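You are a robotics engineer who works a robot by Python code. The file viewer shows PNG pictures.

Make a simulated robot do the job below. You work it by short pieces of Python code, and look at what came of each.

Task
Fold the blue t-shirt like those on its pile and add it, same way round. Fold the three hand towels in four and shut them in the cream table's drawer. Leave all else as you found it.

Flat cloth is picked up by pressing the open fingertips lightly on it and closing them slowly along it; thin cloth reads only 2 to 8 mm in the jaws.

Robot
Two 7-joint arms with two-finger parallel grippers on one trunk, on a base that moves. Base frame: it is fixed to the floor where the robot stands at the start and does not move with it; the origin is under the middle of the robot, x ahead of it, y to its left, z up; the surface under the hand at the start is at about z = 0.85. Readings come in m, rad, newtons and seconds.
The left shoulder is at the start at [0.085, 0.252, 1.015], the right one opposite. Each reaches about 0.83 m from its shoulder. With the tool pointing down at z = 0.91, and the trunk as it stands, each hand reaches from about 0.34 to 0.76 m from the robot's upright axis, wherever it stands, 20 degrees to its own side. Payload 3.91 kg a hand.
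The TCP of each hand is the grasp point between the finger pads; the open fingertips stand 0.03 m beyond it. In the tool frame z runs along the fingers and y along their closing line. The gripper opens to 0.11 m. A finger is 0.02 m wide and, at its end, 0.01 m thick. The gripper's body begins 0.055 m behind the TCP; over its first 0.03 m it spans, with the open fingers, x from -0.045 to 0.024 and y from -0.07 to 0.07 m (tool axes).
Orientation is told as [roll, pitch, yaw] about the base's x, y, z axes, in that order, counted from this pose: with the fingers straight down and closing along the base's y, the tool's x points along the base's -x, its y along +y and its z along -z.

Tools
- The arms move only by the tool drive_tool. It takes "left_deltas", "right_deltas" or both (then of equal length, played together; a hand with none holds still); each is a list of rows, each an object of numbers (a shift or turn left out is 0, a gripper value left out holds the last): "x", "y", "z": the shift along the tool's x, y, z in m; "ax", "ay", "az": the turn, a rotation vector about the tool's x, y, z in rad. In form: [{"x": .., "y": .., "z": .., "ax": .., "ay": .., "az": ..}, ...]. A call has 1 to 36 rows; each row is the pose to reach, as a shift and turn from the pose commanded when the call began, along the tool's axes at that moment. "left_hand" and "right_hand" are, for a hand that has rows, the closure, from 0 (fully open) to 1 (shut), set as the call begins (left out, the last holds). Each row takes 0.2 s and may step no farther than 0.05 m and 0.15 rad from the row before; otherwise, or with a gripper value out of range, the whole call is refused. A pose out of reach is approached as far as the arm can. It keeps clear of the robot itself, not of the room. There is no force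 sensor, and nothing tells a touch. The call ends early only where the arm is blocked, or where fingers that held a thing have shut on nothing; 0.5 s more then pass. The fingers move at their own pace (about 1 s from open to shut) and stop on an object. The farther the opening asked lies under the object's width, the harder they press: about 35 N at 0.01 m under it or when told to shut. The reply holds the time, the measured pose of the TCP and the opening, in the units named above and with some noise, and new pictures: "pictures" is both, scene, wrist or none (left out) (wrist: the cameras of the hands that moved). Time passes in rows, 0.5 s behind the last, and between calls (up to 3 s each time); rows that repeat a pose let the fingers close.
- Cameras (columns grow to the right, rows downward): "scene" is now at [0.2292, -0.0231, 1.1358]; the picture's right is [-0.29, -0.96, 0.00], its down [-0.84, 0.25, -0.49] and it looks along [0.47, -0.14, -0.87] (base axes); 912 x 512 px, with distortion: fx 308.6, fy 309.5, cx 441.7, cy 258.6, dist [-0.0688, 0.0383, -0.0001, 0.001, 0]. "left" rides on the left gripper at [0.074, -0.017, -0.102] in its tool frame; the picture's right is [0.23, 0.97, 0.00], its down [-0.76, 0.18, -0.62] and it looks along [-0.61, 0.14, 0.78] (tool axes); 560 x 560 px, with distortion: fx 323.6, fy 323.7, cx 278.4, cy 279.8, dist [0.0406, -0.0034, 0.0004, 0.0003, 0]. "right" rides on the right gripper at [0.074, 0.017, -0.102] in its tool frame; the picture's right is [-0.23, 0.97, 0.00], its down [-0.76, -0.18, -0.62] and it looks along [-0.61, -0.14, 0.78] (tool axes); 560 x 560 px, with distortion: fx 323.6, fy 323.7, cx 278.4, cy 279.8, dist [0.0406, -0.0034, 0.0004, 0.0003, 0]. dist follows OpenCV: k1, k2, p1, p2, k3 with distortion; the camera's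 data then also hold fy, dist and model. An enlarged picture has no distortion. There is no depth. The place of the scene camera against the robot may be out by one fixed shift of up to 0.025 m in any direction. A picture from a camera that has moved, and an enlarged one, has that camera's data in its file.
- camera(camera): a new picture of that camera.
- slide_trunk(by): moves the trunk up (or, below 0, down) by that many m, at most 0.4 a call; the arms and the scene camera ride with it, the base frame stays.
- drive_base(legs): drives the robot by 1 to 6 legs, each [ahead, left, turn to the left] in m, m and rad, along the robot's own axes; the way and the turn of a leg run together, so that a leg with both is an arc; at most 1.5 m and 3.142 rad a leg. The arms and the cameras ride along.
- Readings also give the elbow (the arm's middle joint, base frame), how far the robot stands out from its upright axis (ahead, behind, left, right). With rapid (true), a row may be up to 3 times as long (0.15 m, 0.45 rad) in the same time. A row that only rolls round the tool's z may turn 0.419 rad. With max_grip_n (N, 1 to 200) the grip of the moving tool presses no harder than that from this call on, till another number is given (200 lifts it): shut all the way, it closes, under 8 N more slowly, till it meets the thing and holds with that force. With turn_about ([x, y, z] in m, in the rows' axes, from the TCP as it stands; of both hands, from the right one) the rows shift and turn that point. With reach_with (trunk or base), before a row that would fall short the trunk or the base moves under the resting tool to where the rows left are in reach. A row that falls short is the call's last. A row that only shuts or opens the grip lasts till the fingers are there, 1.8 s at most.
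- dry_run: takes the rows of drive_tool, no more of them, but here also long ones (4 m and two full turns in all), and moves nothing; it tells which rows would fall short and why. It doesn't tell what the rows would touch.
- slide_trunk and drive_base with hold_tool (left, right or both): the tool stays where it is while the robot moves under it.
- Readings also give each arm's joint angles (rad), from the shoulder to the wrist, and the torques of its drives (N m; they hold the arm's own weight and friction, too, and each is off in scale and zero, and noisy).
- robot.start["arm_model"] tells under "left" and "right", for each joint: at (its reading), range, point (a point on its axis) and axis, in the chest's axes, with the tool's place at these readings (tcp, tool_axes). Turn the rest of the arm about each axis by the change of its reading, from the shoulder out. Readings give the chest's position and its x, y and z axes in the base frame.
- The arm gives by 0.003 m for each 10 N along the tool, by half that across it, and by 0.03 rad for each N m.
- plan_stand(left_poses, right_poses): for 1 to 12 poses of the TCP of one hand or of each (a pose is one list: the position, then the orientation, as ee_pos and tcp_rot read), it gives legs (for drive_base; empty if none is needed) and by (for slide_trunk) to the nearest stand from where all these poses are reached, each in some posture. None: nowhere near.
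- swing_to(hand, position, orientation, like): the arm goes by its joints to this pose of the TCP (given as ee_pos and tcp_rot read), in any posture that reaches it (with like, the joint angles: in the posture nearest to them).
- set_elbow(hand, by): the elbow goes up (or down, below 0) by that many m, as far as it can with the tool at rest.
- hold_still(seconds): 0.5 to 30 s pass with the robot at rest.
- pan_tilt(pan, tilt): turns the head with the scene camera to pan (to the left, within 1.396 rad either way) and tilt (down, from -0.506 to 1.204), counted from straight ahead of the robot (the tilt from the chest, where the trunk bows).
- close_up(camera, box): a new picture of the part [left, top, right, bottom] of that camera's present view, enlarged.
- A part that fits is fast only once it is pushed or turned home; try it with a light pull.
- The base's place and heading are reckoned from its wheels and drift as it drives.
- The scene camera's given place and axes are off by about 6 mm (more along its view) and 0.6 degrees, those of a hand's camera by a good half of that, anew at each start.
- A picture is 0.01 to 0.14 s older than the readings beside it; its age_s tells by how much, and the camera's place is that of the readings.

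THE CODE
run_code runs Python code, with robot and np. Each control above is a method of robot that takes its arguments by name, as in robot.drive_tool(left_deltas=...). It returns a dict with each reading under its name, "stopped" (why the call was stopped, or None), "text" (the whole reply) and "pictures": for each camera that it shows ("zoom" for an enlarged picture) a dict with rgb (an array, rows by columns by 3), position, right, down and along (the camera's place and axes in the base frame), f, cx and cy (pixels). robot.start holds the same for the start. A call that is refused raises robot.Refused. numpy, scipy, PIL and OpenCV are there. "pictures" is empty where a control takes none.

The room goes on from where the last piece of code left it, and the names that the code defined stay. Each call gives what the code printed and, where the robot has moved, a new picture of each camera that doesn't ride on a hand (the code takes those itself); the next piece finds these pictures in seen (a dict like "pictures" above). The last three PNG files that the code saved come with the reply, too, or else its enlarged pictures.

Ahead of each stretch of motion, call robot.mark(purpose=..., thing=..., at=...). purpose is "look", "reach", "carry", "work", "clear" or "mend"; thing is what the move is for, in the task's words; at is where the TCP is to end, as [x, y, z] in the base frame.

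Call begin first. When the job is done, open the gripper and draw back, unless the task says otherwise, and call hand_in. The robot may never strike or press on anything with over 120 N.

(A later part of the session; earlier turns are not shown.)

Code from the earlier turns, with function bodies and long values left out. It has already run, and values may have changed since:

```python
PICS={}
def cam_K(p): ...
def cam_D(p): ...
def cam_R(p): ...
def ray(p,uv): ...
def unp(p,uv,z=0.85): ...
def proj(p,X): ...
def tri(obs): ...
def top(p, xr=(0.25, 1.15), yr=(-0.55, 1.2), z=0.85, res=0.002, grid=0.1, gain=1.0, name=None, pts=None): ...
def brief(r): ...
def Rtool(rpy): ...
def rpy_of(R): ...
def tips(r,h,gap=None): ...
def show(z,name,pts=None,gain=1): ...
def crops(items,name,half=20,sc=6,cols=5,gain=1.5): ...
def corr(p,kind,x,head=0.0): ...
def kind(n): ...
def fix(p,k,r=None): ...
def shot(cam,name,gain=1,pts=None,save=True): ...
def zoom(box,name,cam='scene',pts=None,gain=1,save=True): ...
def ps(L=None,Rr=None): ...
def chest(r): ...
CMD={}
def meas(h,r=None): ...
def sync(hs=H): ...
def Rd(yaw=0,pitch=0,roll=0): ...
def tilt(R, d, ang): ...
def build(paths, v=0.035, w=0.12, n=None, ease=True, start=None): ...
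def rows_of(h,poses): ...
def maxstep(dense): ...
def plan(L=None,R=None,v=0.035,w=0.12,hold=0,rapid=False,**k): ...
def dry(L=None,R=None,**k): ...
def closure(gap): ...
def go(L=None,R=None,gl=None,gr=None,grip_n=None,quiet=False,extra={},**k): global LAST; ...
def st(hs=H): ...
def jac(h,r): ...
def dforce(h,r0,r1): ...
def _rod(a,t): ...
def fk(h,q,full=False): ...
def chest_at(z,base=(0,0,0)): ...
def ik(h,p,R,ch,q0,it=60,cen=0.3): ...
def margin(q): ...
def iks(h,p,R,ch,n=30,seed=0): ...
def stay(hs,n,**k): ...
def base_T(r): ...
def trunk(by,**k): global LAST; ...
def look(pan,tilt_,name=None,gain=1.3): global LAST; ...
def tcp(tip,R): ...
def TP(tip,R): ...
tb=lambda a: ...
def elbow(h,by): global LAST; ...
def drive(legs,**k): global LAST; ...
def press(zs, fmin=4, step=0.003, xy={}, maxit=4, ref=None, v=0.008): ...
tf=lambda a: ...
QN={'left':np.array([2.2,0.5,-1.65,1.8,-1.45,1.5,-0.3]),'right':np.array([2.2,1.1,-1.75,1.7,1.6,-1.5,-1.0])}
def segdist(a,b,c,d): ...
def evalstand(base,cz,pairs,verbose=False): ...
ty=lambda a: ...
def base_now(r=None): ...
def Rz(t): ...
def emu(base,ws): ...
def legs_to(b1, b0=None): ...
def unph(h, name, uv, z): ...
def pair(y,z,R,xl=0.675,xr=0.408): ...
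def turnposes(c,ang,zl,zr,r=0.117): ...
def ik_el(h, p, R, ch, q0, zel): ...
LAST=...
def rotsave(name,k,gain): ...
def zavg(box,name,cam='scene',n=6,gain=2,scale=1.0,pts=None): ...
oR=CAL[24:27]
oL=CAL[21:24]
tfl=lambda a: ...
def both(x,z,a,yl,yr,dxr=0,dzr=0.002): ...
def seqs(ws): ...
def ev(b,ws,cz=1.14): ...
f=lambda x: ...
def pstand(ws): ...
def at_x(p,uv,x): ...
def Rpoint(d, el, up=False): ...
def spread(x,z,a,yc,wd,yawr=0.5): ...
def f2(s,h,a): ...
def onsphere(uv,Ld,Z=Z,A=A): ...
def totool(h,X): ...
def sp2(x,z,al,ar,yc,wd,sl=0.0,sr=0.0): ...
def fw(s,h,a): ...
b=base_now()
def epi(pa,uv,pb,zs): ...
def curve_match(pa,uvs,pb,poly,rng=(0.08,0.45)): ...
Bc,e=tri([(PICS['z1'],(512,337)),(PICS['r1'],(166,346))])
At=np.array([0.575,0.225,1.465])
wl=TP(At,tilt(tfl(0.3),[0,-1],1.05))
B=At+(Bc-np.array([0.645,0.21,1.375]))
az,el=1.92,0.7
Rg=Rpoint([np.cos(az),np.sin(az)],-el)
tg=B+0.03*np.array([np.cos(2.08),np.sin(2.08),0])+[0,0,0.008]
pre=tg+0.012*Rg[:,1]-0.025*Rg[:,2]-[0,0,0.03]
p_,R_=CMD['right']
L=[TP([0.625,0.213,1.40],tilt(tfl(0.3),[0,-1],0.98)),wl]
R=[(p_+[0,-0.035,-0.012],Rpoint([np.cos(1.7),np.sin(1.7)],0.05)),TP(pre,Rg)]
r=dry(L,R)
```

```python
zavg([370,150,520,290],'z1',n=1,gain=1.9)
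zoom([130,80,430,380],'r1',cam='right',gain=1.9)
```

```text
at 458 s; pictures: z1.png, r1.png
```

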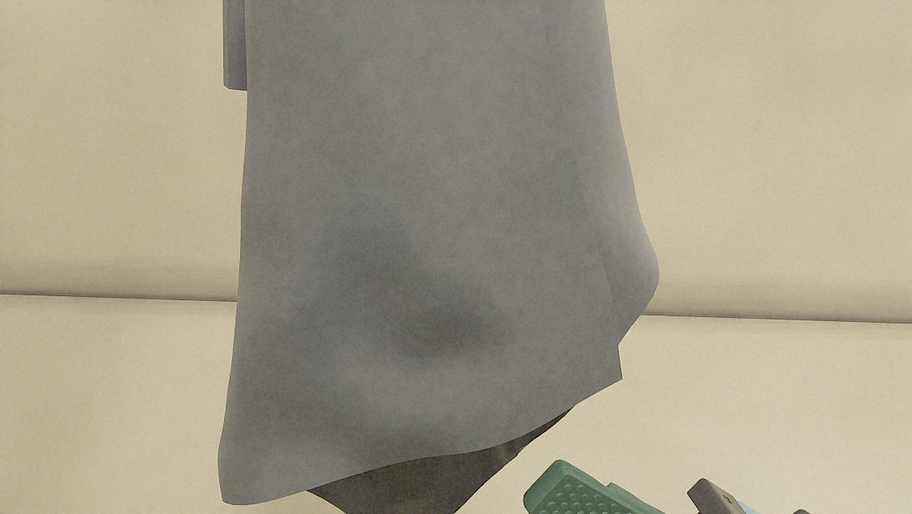

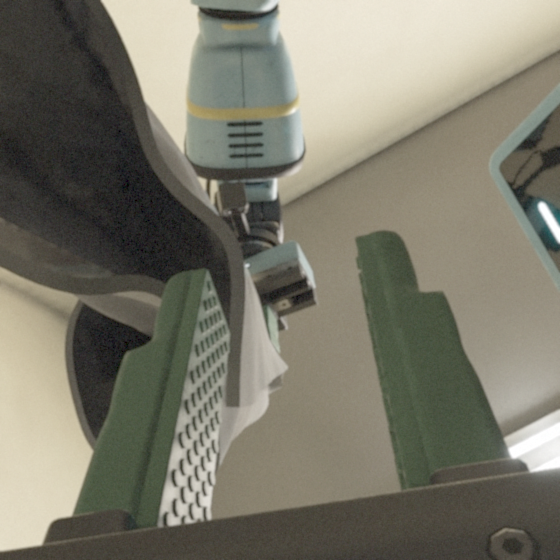

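```python
Bc2,e=tri([(PICS['z1'],(622,378)),(PICS['r1'],(233,405))]); print(Bc2.round(4),e,totool('right',Bc2).round(4))
def cm(pa,uvs,pb,poly,rng=(0.08,0.35)):
    poly=np.array(poly,float); P=np.concatenate([np.linspace(poly[i],poly[i+1],40) for i in range(len(poly)-1)])
    for uv in uvs:
        X,q=epi(pa,uv,pb,np.linspace(*rng,500)); D=np.linalg.norm(q[:,None]-P[None],axis=2); i,j=np.unravel_index(D.argmin(),D.shape)
        print(uv,X[i].round(3),totool('right',X[i]).round(4),q[i].round(),D.min().round(1))
print('front'); cm(PICS['r1'],[(236,340),(236,275),(215,220),(160,175),(130,90)],PICS['z1'],[(622,378),(570,410),(490,448),(400,463),(310,490),(225,502)])
print('back'); cm(PICS['r1'],[(150,285),(80,283),(10,260)],PICS['z1'],[(655,290),(618,345),(572,410),(510,460),(455,513)])
print(tips(LAST,'right')+oR)
zavg([370,150,520,290],'z2',n=1,gain=1.9)
zoom([130,80,430,380],'r2',cam='right',gain=1.9)
```

```text
[0.5573 0.134  1.143 ] [0.0012855991712281342, 0.001285599171228262] [-0.0419 -0.0251  0.0396]
front
(236, 340) [0.547 0.15  1.136] [-0.0244 -0.0206  0.0491] [567. 412.] 1.0
(236, 275) [0.537 0.166 1.132] [-0.0098 -0.0173  0.0604] [516. 435.] 0.9
(215, 220) [0.535 0.181 1.126] [ 0.0045 -0.0201  0.0683] [467. 452.] 0.2
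(160, 175) [0.542 0.196 1.117] [ 0.0194 -0.0319  0.0713] [423. 459.] 0.6
(130, 90) [0.537 0.22  1.11 ] [ 0.0396 -0.0357  0.0849] [352. 477.] 0.7
back
(150, 285) [0.557 0.165 1.11 ] [ 0.0025 -0.0355  0.0408] [518. 454.] 0.6
(80, 283) [0.569 0.169 1.097] [ 0.0112 -0.0482  0.0318] [509. 460.] 1.0
(10, 260) [0.577 0.174 1.084] [ 0.0231 -0.0576  0.0252] [494. 475.] 0.6
[[0.5087 0.1444 1.0974]
 [0.5132 0.1323 1.1127]
 [0.4993 0.141  1.0974]
 [0.5038 0.1289 1.1127]
 [0.5403 0.1559 1.0973]
 [0.5448 0.1437 1.1125]
 [0.5497 0.1593 1.0973]
 [0.5542 0.1472 1.1125]]
at 459 s; pictures: z2.png, r2.png
```

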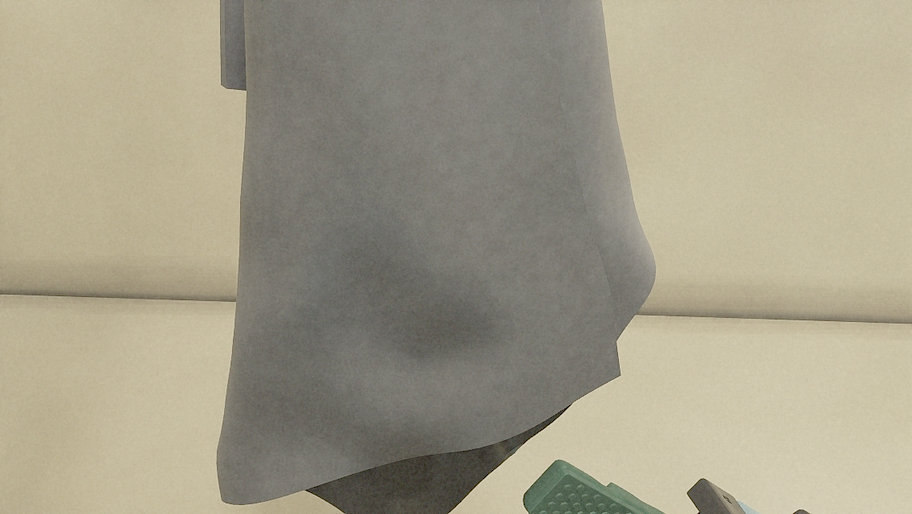

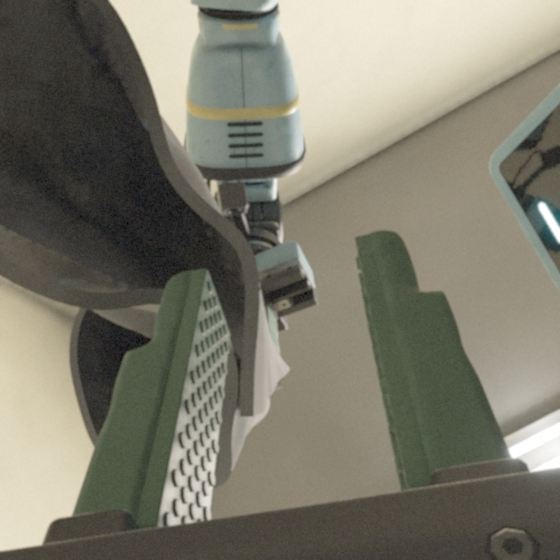

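```python
p_,R_=CMD['right']
R=[(p_+R_@np.array([-0.004,-0.002,0.018]),None),(p_+R_@np.array([-0.005,-0.0055,0.027]),None)]
robot.mark(purpose='reach',thing='grey hand towel',at=R[-1][0].round(3).tolist())
go(None,R,v=0.010,ease=False)
zavg([420,200,530,300],'z1',n=1,gain=1.9)
zoom([130,80,430,380],'r1',cam='right',gain=1.9)
```

```text
right [0.535  0.1389 1.1104] err mm [-0.7 -0.2  1.2] rot err [ 0.002  0.004 -0.002] gap 0.0336 q [ 1.48  0.4  -1.44  1.28  0.44  1.29  1.07] elbow [ 0.37 -0.21  1.05]
t 460.2 base [0.039, 0.1377, 0.004] chest [0.0663, 0.1377, 1.197]
at 461 s; pictures: scene, z1.png, r1.png
```

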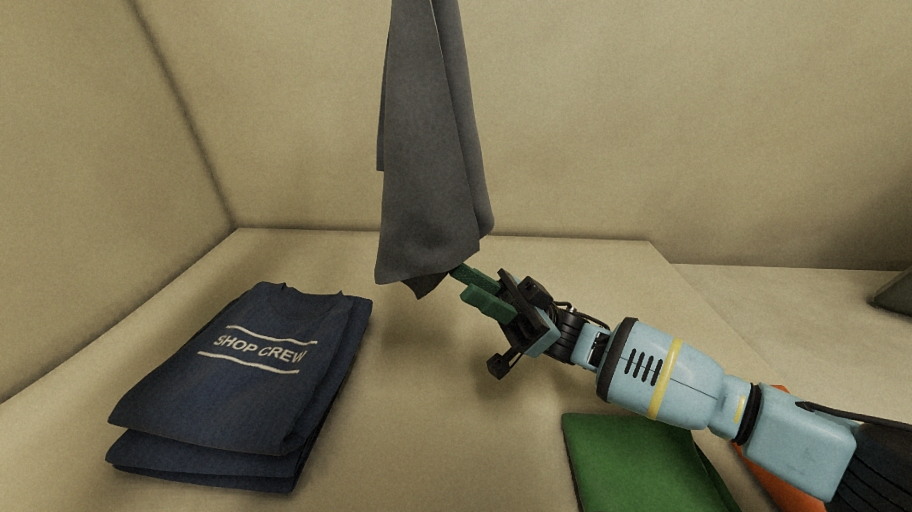

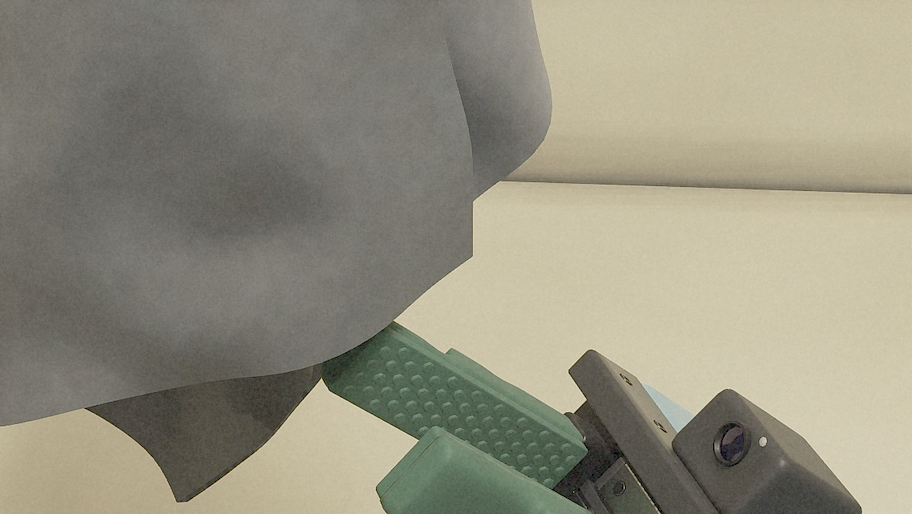

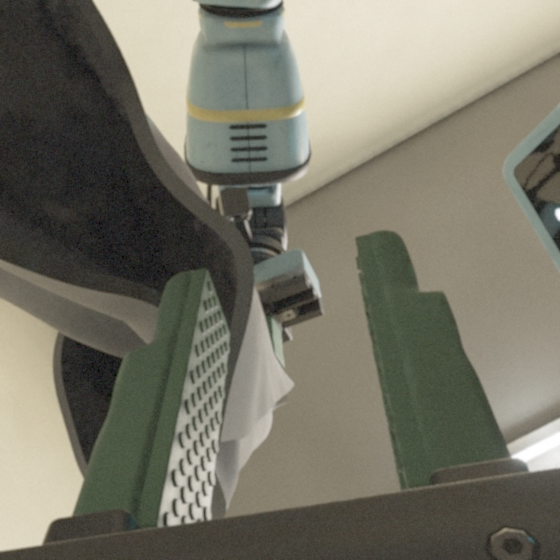

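```python
print('front'); cm(PICS['r1'],[(217,441),(232,370),(245,290),(232,235),(165,170)],PICS['z1'],[(473,256),(430,288),(390,325),(330,360),(270,373),(150,395),(0,426)])
print('back'); cm(PICS['r1'],[(130,350),(70,325),(10,290)],PICS['z1'],[(548,140),(473,202),(330,365),(270,440),(188,502)])
print(tips(LAST,'right')[4:]+oR)
zavg([420,200,530,300],'z2',n=1,gain=1.9)
zoom([150,160,330,340],'r2',cam='right',gain=2.3)
```

```text
front
(217, 441) [0.561 0.143 1.145] [-0.0339 -0.0264  0.019 ] [491. 253.] 18.2
(232, 370) [0.549 0.157 1.142] [-0.0204 -0.0194  0.0303] [429. 290.] 0.9
(245, 290) [0.535 0.172 1.136] [-0.0035 -0.0119  0.0403] [359. 343.] 0.4
(232, 235) [0.531 0.184 1.131] [ 0.0087 -0.0124  0.0475] [301. 366.] 0.3
(165, 170) [0.537 0.203 1.12 ] [ 0.0268 -0.0246  0.052 ] [224. 382.] 0.9
back
(130, 350) [0.566 0.168 1.125] [-0.0036 -0.0395  0.0227] [380. 308.] 2.4
(70, 325) [0.571 0.174 1.11 ] [ 0.0097 -0.0471  0.0166] [354. 340.] 2.3
(10, 290) [0.575 0.181 1.098] [ 0.0225 -0.0532  0.0126] [327. 368.] 1.2
[[0.5394 0.174  1.1189]
 [0.5439 0.1618 1.1341]
 [0.5489 0.1774 1.1188]
 [0.5533 0.1653 1.1341]]
at 461 s; pictures: z2.png, r2.png
```

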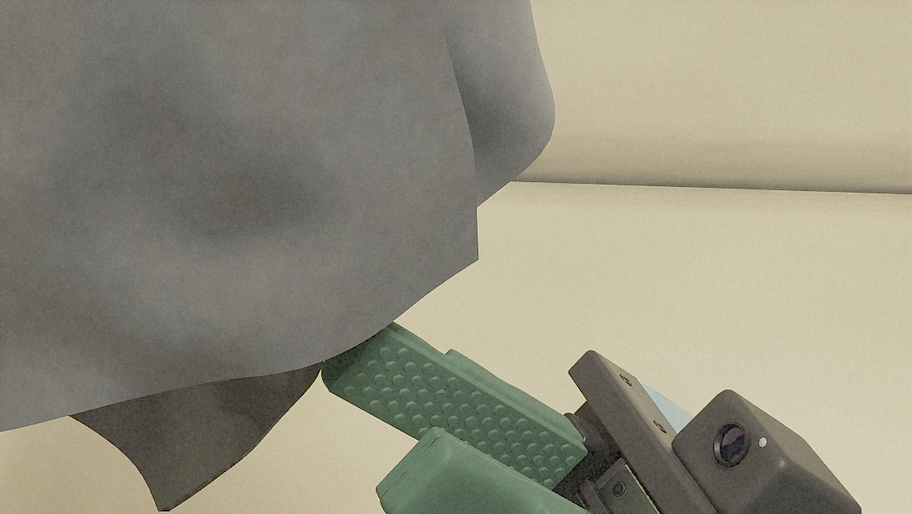

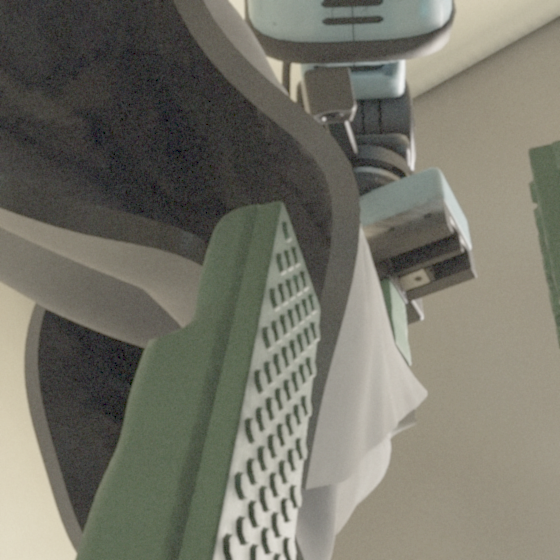

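```python
p_,R_=CMD['right']; ft=np.array([0,-0.02,0.03])
def about(sh,dz):
    Rn=Rz(dz)@R_; return (p_+R_@(ft+np.array(sh))-Rn@ft,Rn)
R=[about([0,-0.004,0.018],0.05),about([-0.016,-0.008,0.024],0.25)]
robot.mark(purpose='reach',thing='grey hand towel',at=R[-1][0].round(3).tolist())
go(None,R,v=0.009,ease=False)
zavg([410,190,520,290],'z1',n=1,gain=1.9)
zoom([150,120,400,370],'r1',cam='right',gain=2.2)
```

```text
right [0.5478 0.148  1.1384] err mm [0.  0.4 1.5] rot err [0.001 0.006 0.002] gap 0.0336 q [ 1.58  0.25 -1.47  1.02  0.42  1.54  1.32] elbow [ 0.4  -0.17  1.08]
t 462.3 base [0.039, 0.1376, 0.004] chest [0.0665, 0.1379, 1.1971]
at 463 s; pictures: scene, z1.png, r1.png
```

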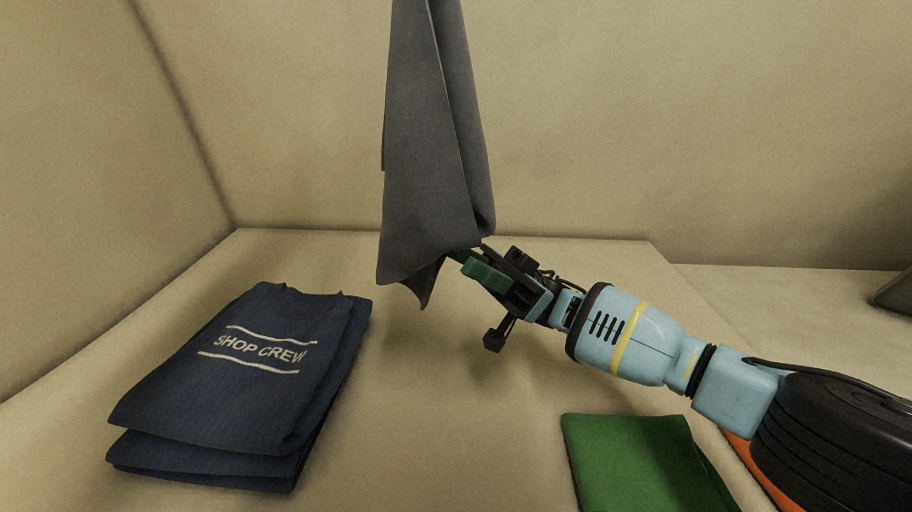

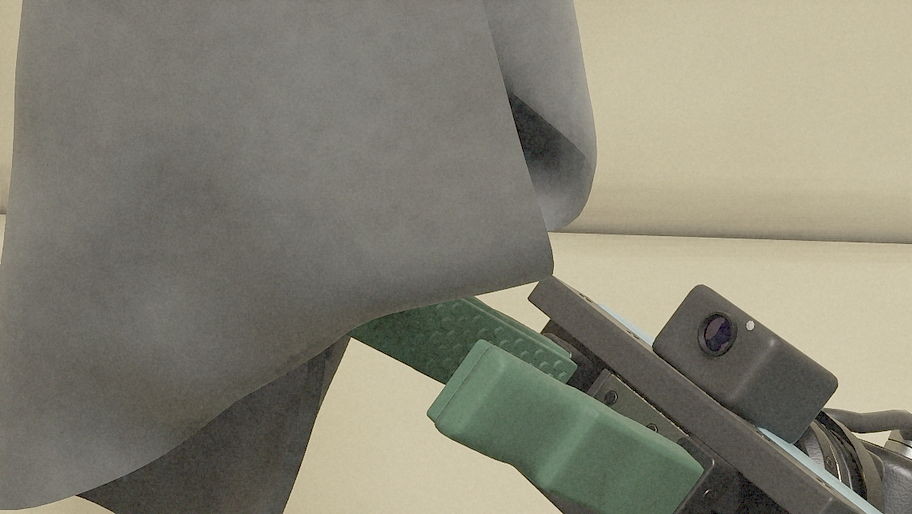

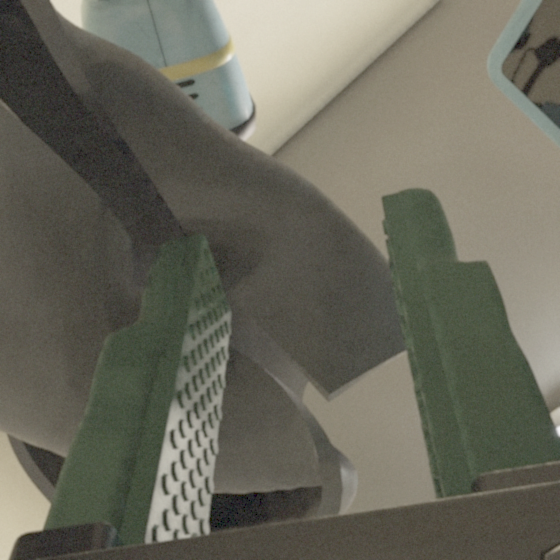

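```python
p_,R_=CMD['right']
Rn=Rpoint([np.cos(1.95),np.sin(1.95)],-0.35)
R=[(p_-0.035*R_[:,2]+[0,0,-0.01],None),TP([0.565,0.09,1.16],Rn)]
r=dry(None,R)
robot.mark(purpose='mend',thing='grey hand towel',at=R[-1][0].round(3).tolist())
go(None,R,v=0.018,gr=0.04)
```

```text
7 rows; every row is in reach
right [0.5752 0.0637 1.1506] err mm [-0.2 -0.1  0.9] rot err [-0.002  0.002  0.003] gap 0.0397 q [ 1.74  0.55 -1.56  1.18  0.27  1.38  1.35] elbow [ 0.38 -0.26  1.13]
t 466.9 base [0.039, 0.1376, 0.004] chest [0.0663, 0.1377, 1.1971]
at 467 s; pictures: scene
```

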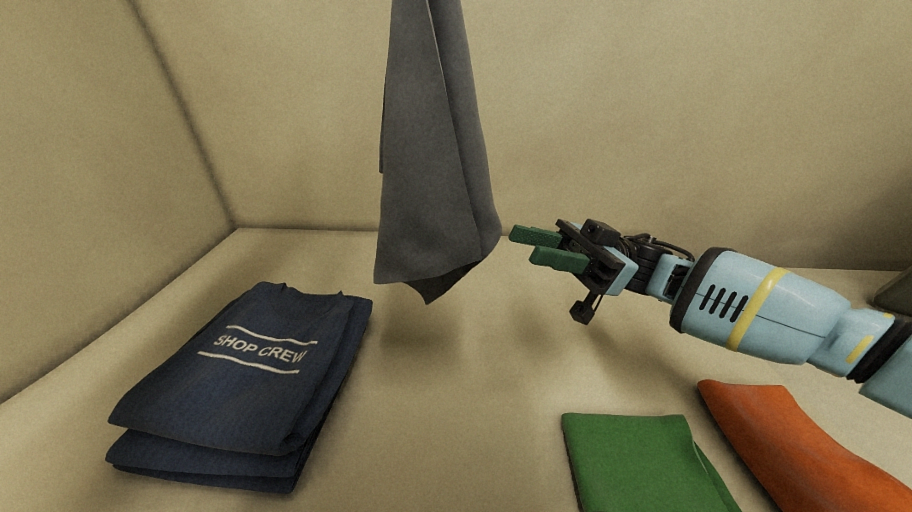

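```python
shot('right','r0',gain=1.9)
zavg([360,0,520,300],'z1',n=1,gain=2.1)
shot('left','l0',gain=1.9);
```

```text
at 469 s; pictures: r0.png, z1.png, l0.png
```

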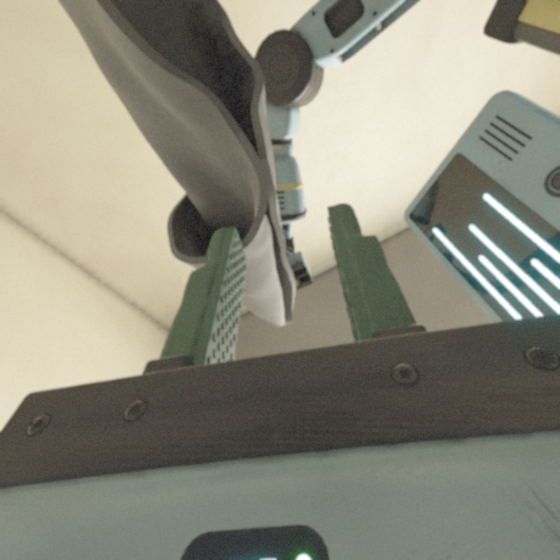

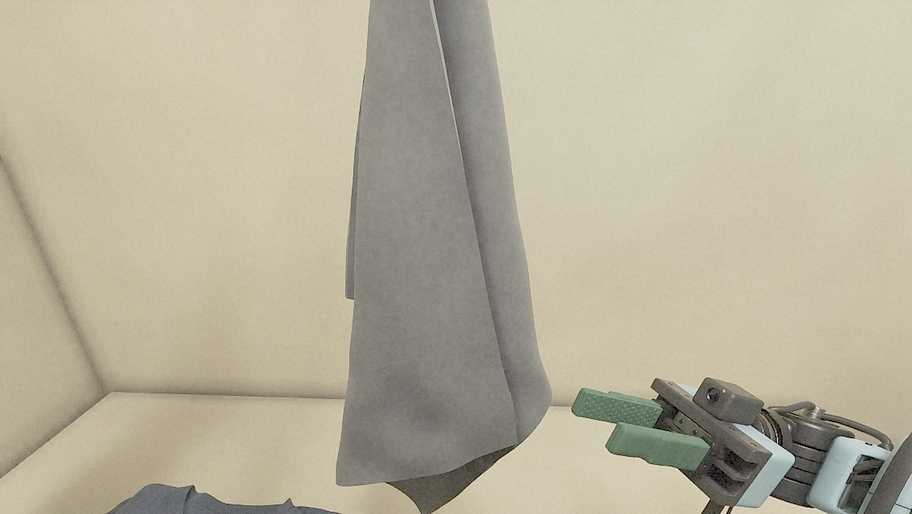

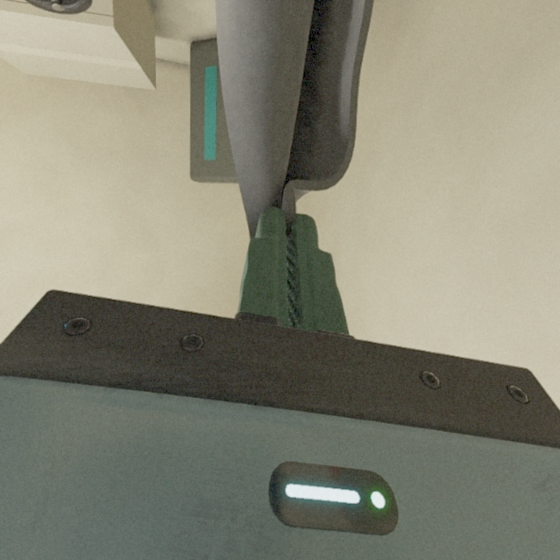

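```python
zavg([200,170,360,330],'r1',cam='right',n=1,gain=1.8)
zoom([150,40,350,240],'r2',cam='right',gain=2.0)
```

```text
at 472 s; pictures: r1.png, r2.png
```

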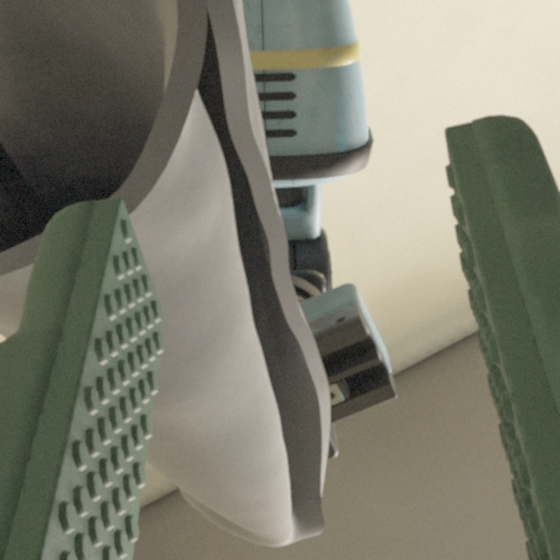

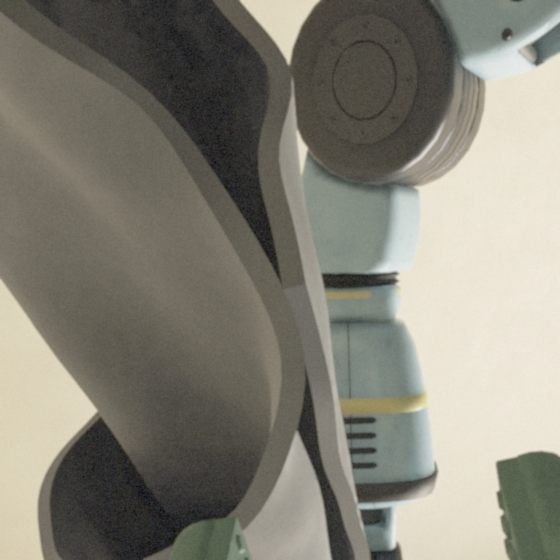

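```python
poly=[(517,445),(497,340),(478,250),(460,150),(445,70),(432,0),(420,-70)]
cm(PICS['r1'],[(220,5),(228,70),(250,170),(280,270),(310,345),(327,420)],PICS['z1'],poly,rng=(0.1,0.5))
print(tri([(PICS['z1'],(517,445)),(PICS['r2'],(293,288))]))
print(tips(LAST,'left').mean(0)+oL, PICS['r1']['position'])
```

```text
(220, 5) [0.549 0.158 1.175] [ 0.0063 -0.0116  0.0986] [508. 399.] 0.4
(228, 70) [0.551 0.162 1.192] [-0.0088 -0.0145  0.1073] [503. 375.] 0.4
(250, 170) [0.552 0.17  1.228] [-0.0395 -0.0183  0.1266] [493. 321.] 0.5
(280, 270) [0.551 0.182 1.278] [-0.0832 -0.0218  0.1544] [475. 235.] 0.1
(310, 345) [0.548 0.193 1.331] [-0.129  -0.0231  0.1827] [456. 124.] 0.8
(327, 420) [0.549 0.208 1.401] [-0.1898 -0.0291  0.2194] [421. -68.] 0.4
(array([0.5492, 0.1474, 1.1442]), [0.004930001823970729, 0.0049300018239706875])
[0.5765 0.2223 1.4678] [ 0.5837 -0.0007  1.0471]
at 472 s; pictures: none, as the robot has not moved
```

```python
dzl=-0.085; wl=(CMD['left'][0]+[0,0,dzl],None)
E=np.array([0.548,0.200,1.36+dzl]); Rg=Rpoint([np.cos(1.6),np.sin(1.6)],0.22)
pre=E+[0.005-0.0175,0,0]-0.022*Rg[:,2]-oR
L=[(CMD['left'][0]+[0,0,dzl/2],None),wl]; R=[TP([0.545,0.115,1.225],Rpoint([np.cos(1.75),np.sin(1.75)],-0.05)),TP(pre,Rg)]
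r=dry(L,R)
if 'every row' in r['text']:
    robot.mark(purpose='reach',thing='grey hand towel',at=R[-1][0].round(3).tolist())
    go(L,R,v=0.02,gr=0.035)
```

```text
8 rows; every row is in reach
left [0.5661 0.2491 1.3942] err mm [-0.  -0.8 -0.1] rot err [ 0.001  0.005 -0.008] gap 0.0029 q [ 2.1   0.58 -0.84  1.44  1.91 -1.35 -0.37] elbow [0.37 0.56 1.26]
right [0.5394 0.1474 1.2904] err mm [ 1.  -0.1  0.8] rot err [-0.004  0.007  0.003] gap 0.0348 q [ 2.4   0.6  -1.81  1.61 -0.01  0.67  1.9 ] elbow [ 0.35 -0.28  1.31]
t 474.7 base [0.039, 0.1377, 0.004] chest [0.0664, 0.1378, 1.1966]
at 475 s; pictures: scene
```

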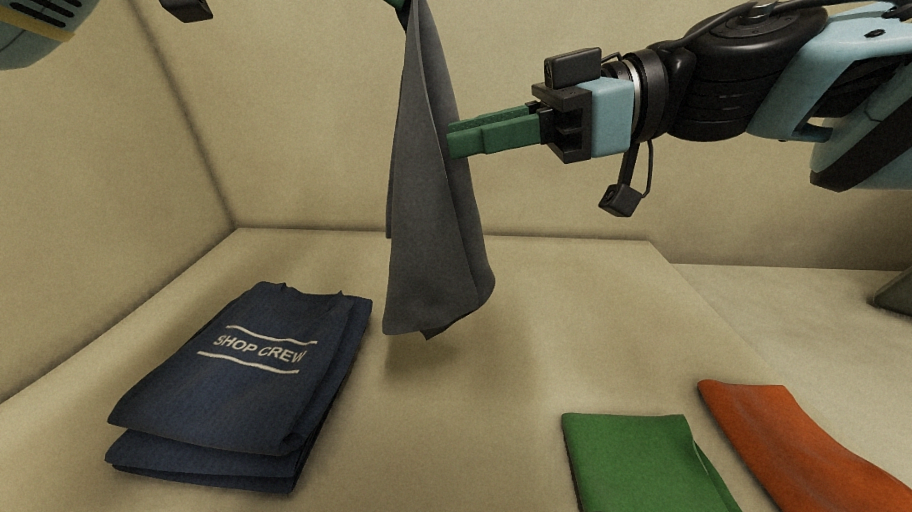

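```python
zavg([380,10,520,150],'z1',n=1,gain=2.0)
zoom([170,130,400,360],'r1',cam='right',gain=2.0)
```

```text
at 475 s; pictures: z1.png, r1.png
```

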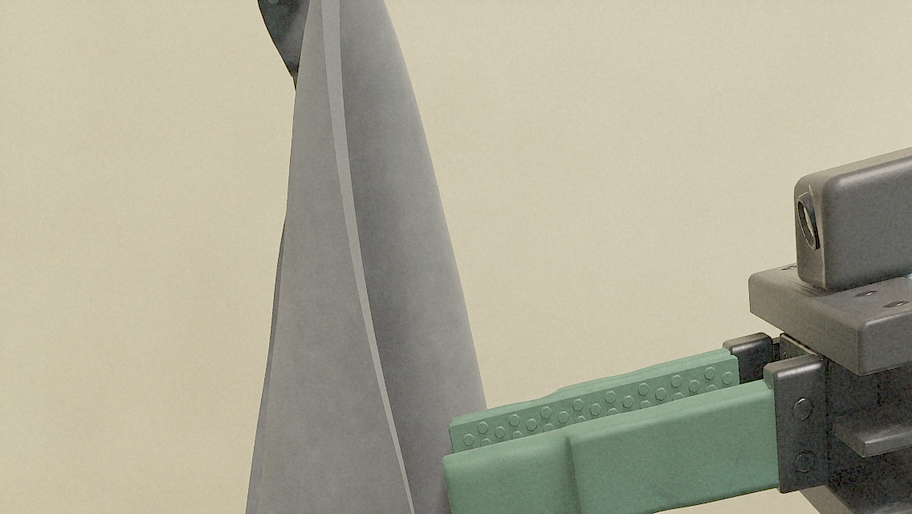

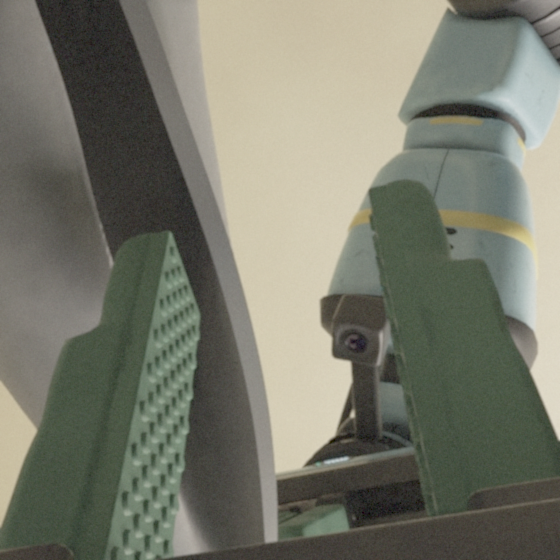

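```python
cm(PICS['r1'],[(165,100),(200,190),(232,290),(255,390)],PICS['z1'],[(420,560),(409,500),(385,400),(365,300),(345,170),(330,20)],rng=(0.08,0.3))
p_,R_=CMD['right']
R=[(p_+R_@np.array([0,-0.0035,0.006]),None),(p_+R_@np.array([0,-0.004,0.038]),None)]
robot.mark(purpose='reach',thing='grey hand towel',at=R[-1][0].round(3).tolist())
go(None,R,v=0.012,ease=False)
zavg([370,70,510,200],'z1',n=1,gain=2.0)
shot('right','r0',gain=2.0);
```

```text
(165, 100) [0.552 0.193 1.251] [ 0.0251 -0.0161  0.0504] [419. 552.] 0.3
(200, 190) [0.551 0.197 1.27 ] [ 0.0064 -0.0146  0.0497] [405. 485.] 0.5
(232, 290) [0.551 0.202 1.294] [-0.0182 -0.0143  0.0499] [383. 389.] 0.7
(255, 390) [0.552 0.207 1.321] [-0.0462 -0.0158  0.0488] [361. 266.] 1.2
right [0.5419 0.1844 1.2827] err mm [ 0.6 -0.3  1.4] rot err [-0.002  0.008  0.005] gap 0.0348 q [ 2.38  0.51 -1.8   1.58 -0.    0.61  1.9 ] elbow [ 0.37 -0.25  1.31]
t 476.7 base [0.039, 0.1377, 0.004] chest [0.0666, 0.1377, 1.1966]
at 478 s; pictures: scene, z1.png, r0.png
```

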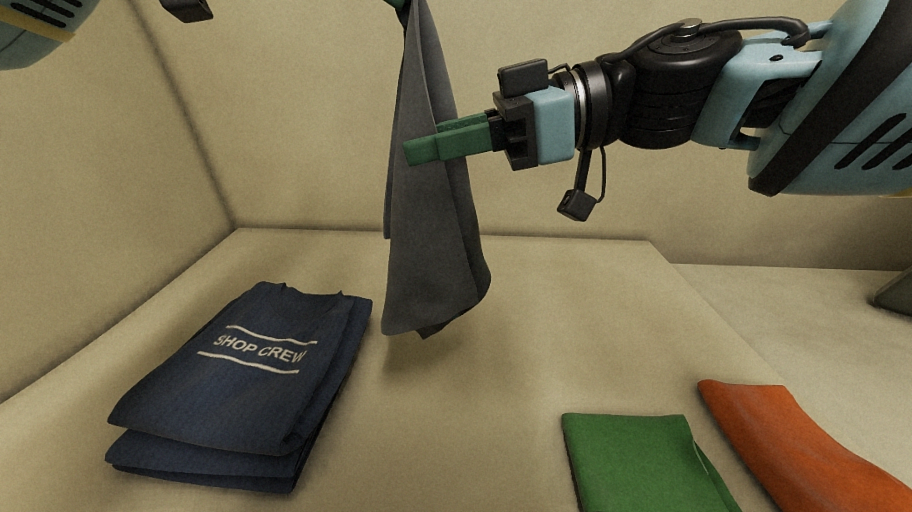

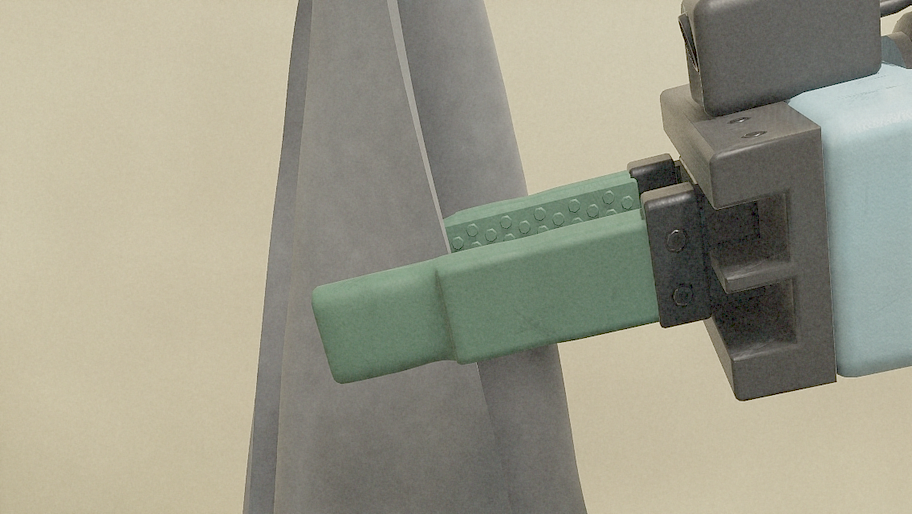

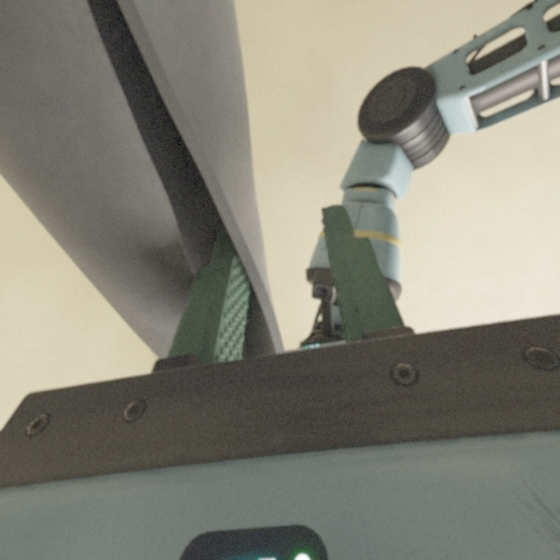

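```python
p_,R_=CMD['right']; tp=p_+0.03*R_[:,2]
d_=np.array([0,-0.046,-0.196])
w1=TP(tp+0.3*d_+[0.001,0.006,0],Rz(0.07)@R_); w2=TP(tp+0.8*d_+[-0.001,0.008,0],Rz(0.2)@R_)
robot.mark(purpose='reach',thing='grey hand towel',at=w2[0].round(3).tolist())
go(None,[w1,w2],v=0.018,gr=0.024)
zavg([390,200,560,350],'z1',n=1,gain=2.0)
shot('right','r0',gain=2.0);
```

```text
right [0.5452 0.1562 1.1253] err mm [-0.9 -0.5  0.8] rot err [ 0.004  0.006 -0.001] gap 0.0238 q [ 2.04  0.53 -1.79  1.5  -0.04  0.83  1.55] elbow [ 0.39 -0.26  1.21]
t 480.3 base [0.039, 0.1376, 0.004] chest [0.0665, 0.1376, 1.1967]
at 481 s; pictures: scene, z1.png, r0.png
```

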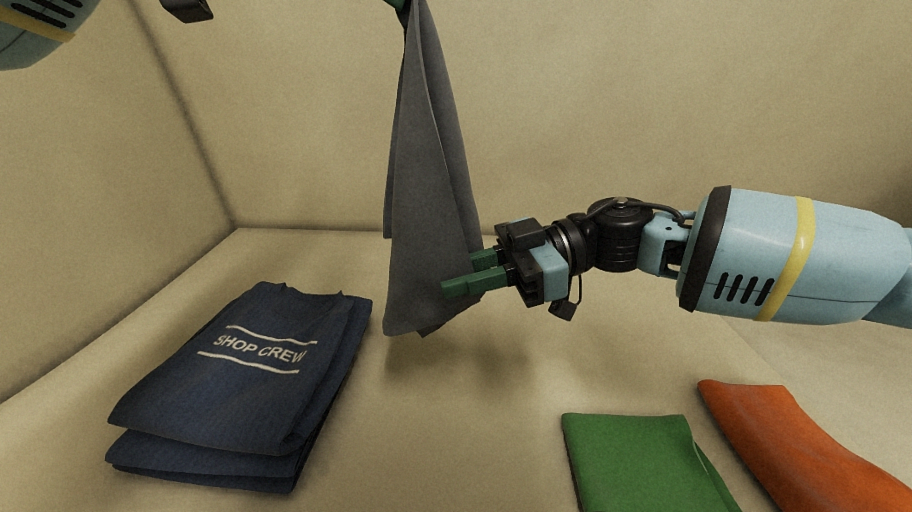

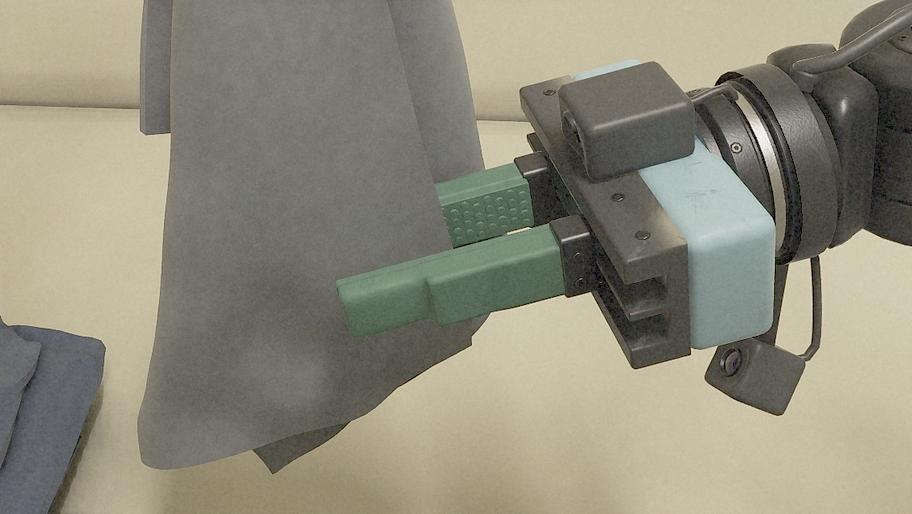

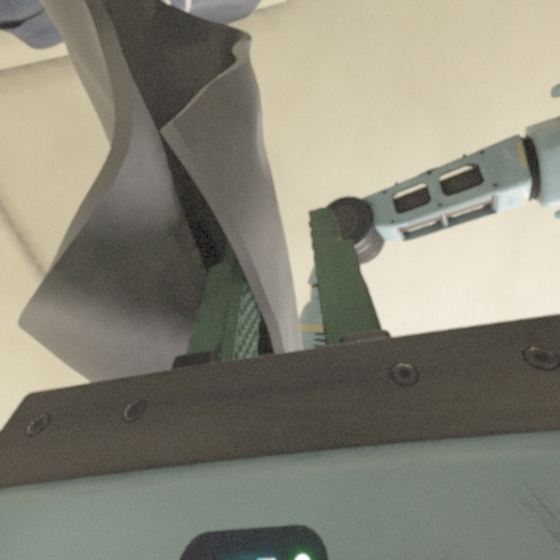

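```python
X,e=tri([(PICS['z1'],(471,344)),(PICS['r0'],(163,130))]); t=totool('right',X); print(X,e,t)
p_,R_=CMD['right']
sh=np.array([t[0]-0.020,0.0,np.clip(t[2]-0.005,-0.006,0.006)]); print(sh)
R=[(p_+R_@sh,None)]
robot.mark(purpose='reach',thing='grey hand towel',at=R[0][0].round(3).tolist())
go(None,R,v=0.012,ease=False)
zavg([400,250,560,370],'z1',n=1,gain=2.0)
zoom([120,90,400,370],'r1',cam='right',gain=2.1)
```

```text
[0.5636 0.1392 1.0651] [0.0036363843321464556, 0.00363638433214629] [ 0.0605 -0.0153 -0.0101]
[ 0.0405  0.     -0.006 ]
right [0.5489 0.1417 1.0873] err mm [-0.5 -0.7  1. ] rot err [ 0.002  0.005 -0.001] gap 0.0238 q [ 1.96  0.55 -1.79  1.48 -0.07  0.85  1.49] elbow [ 0.39 -0.26  1.19]
t 482.3 base [0.039, 0.1376, 0.004] chest [0.0665, 0.1377, 1.1967]
at 483 s; pictures: scene, z1.png, r1.png
```

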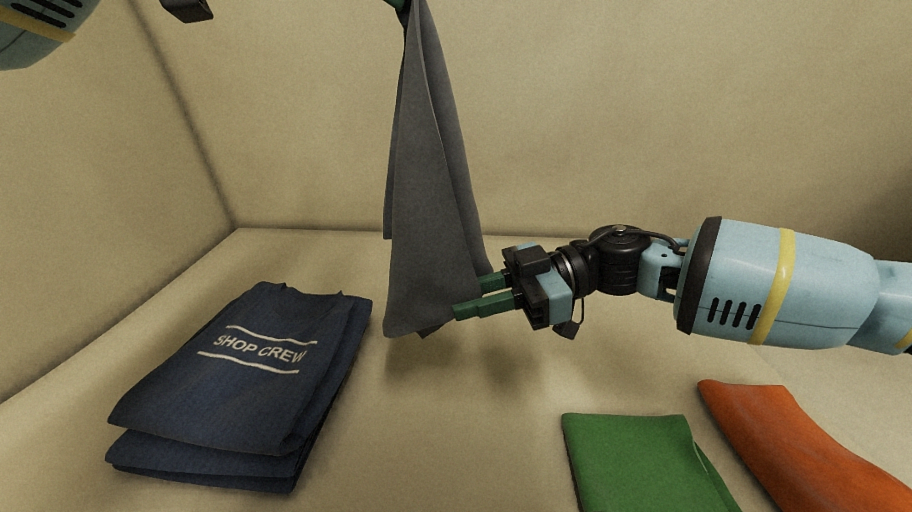

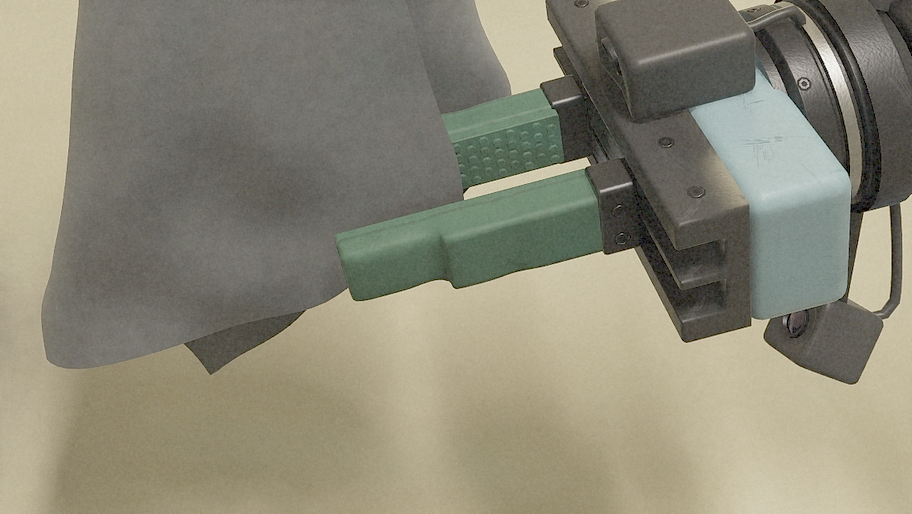

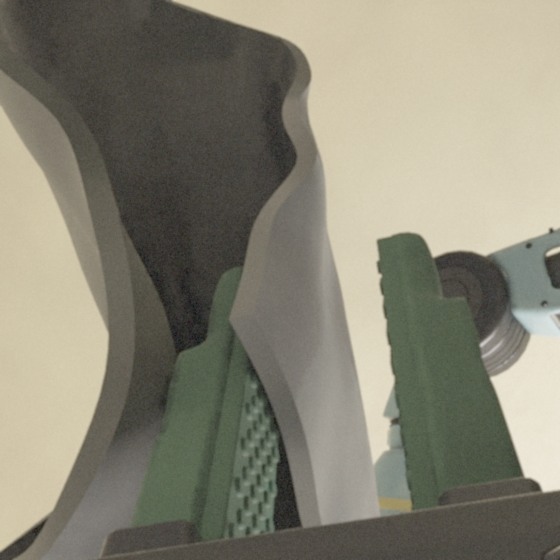

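```python
p_,R_=CMD['right']; q_=p_+R_@np.array([0.001,-0.002,-0.003])
robot.mark(purpose='reach',thing='grey hand towel',at=q_.round(3).tolist())
go(None,[(q_,None)],n=2,hold=2,gr=0.0,grip_n=25,ease=False)
zoom([170,120,400,350],'r1',cam='right',gain=2.0)
D0=np.linalg.norm(tips(LAST,'left').mean(0)+oL-tips(LAST,'right').mean(0)-oR); print(D0)
yc=0.135
ws=[(TP([0.52,0.27,1.31],tilt(tfl(0.25),[0,-1],0.85)),TP([0.50,0.06,1.12],tilt(tf(0.1),[0,1],0.75))),sp2(0.455,1.19,0.15,0.15,yc,0.305,0.6,0.05)]
L,R=seqs(ws); r=dry(L,R)
d=plan(L,R,v=0.025); print(max(np.linalg.norm(a[0]+0.03*a[1][:,2]-c[0]-0.03*c[1][:,2]) for a,c in zip(d['left'],d['right'])))
if 'every row' in r['text'] and 0.0015<LAST['right_finger_gap']<0.0045:
    robot.mark(purpose='work',thing='grey hand towel',at=L[-1][0].round(3).tolist())
    go(L,R,v=0.025)
    shot('scene','s0',gain=1.6)
```

```text
right [0.5519 0.139  1.0871] err mm [-0.2 -0.7  1.1] rot err [ 0.002  0.005 -0.001] gap 0.0032 q [ 1.96  0.55 -1.79  1.46 -0.07  0.87  1.48] elbow [ 0.39 -0.26  1.19]
t 483.8 base [0.039, 0.1376, 0.004] chest [0.0665, 0.1376, 1.1967]
0.31229432129649165
14 rows; every row is in reach
0.305
left [0.4505 0.3041 1.2139] err mm [-0.  -0.1 -0.6] rot err [ 0.001  0.001 -0.006] gap 0.0029 q [ 1.92  0.92 -0.94  2.05  1.94 -1.5  -0.31] elbow [0.3  0.64 1.2 ]
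right [ 0.4508 -0.0198  1.2212] err mm [ 0.3 -0.8  1.6] rot err [0.001 0.003 0.002] gap 0.0035 q [ 2.89  0.65 -2.04  1.94 -0.94  1.39  2.68] elbow [ 0.26 -0.29  1.41]
t 487.4 base [0.039, 0.1376, 0.004] chest [0.0663, 0.1377, 1.1964]
at 488 s; pictures: scene, r1.png, s0.png
```

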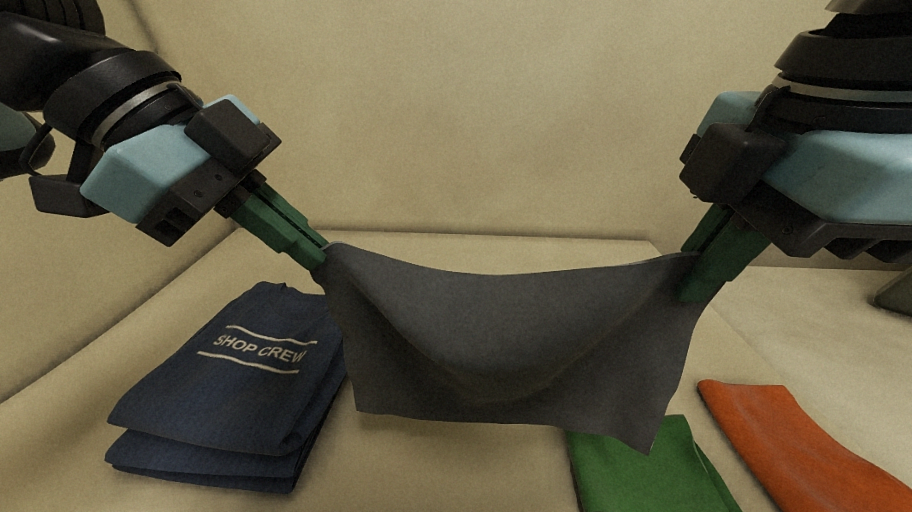

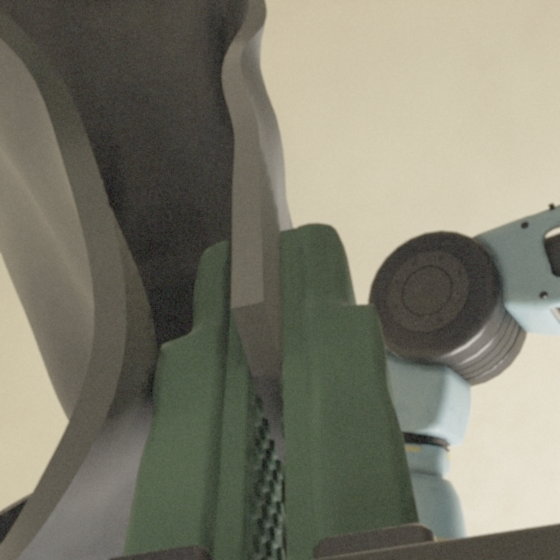

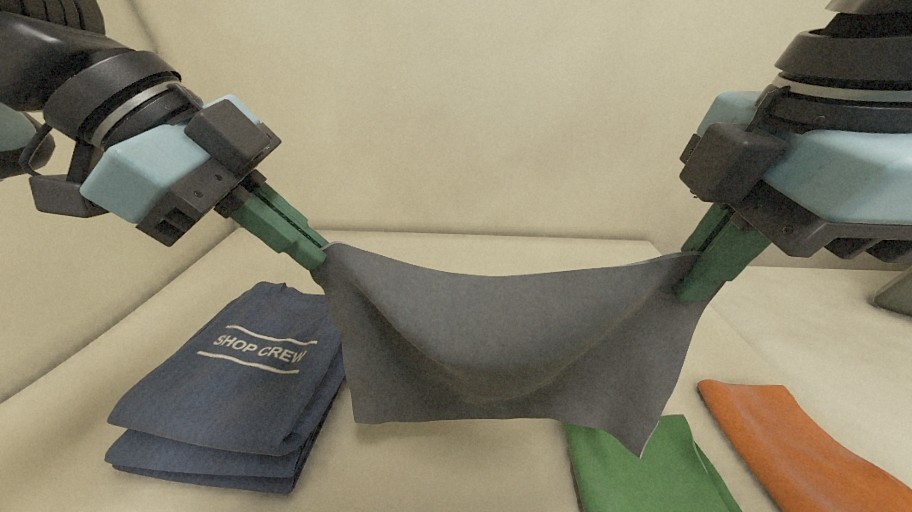

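```python
print(np.round(robot.start['arm_model']['right']['range'],2).tolist())
robot.mark(purpose='carry',thing='grey hand towel',at=[0.60,0.19,1.21])
drive([legs_to((0.19,0.025,0.0))])
yc=0.025
ws=[sp2(0.61,1.15,0.1,0.1,yc,0.322,0.6,0.05),sp2(0.68,1.08,0.15,0.15,yc,0.322,0.6,0.05),sp2(0.885,0.955,0.25,0.25,yc,0.322,0.6,0.05)]
L,R=seqs(ws); r=dry(L,R)
L2,R2=seqs(ws+[sp2(0.8,0.94,0.3,0.3,yc,0.322,0.6,0.05),sp2(0.70,0.87,0.5,0.5,yc,0.322,0.6,0.05)]); dry(L2,R2);
```

```text
[[-1.15, 2.97], [-0.4, 2.57], [-2.57, 2.57], [0.03, 2.51], [-2.86, 2.86], [-2.01, 2.01], [-3.0, 3.0]]
left [0.5988 0.1896 1.2138] err mm [-0.  -0.1 -0.6] rot err [ 0.001  0.001 -0.005] gap 0.0029 q [ 1.92  0.92 -0.94  2.05  1.94 -1.5  -0.31] elbow [0.45 0.53 1.2 ]
right [ 0.5976 -0.1338  1.2209] err mm [ 0.3 -0.8  1.6] rot err [-0.001  0.009  0.003] gap 0.0035 q [ 2.89  0.64 -2.04  1.94 -0.94  1.39  2.68] elbow [ 0.41 -0.4   1.41]
t 489.9 base [0.1827, 0.0222, -0.001] chest [0.2141, 0.0252, 1.1965]
13 rows; every row is in reach
19 rows; every row is in reach
at 490 s; pictures: scene
```

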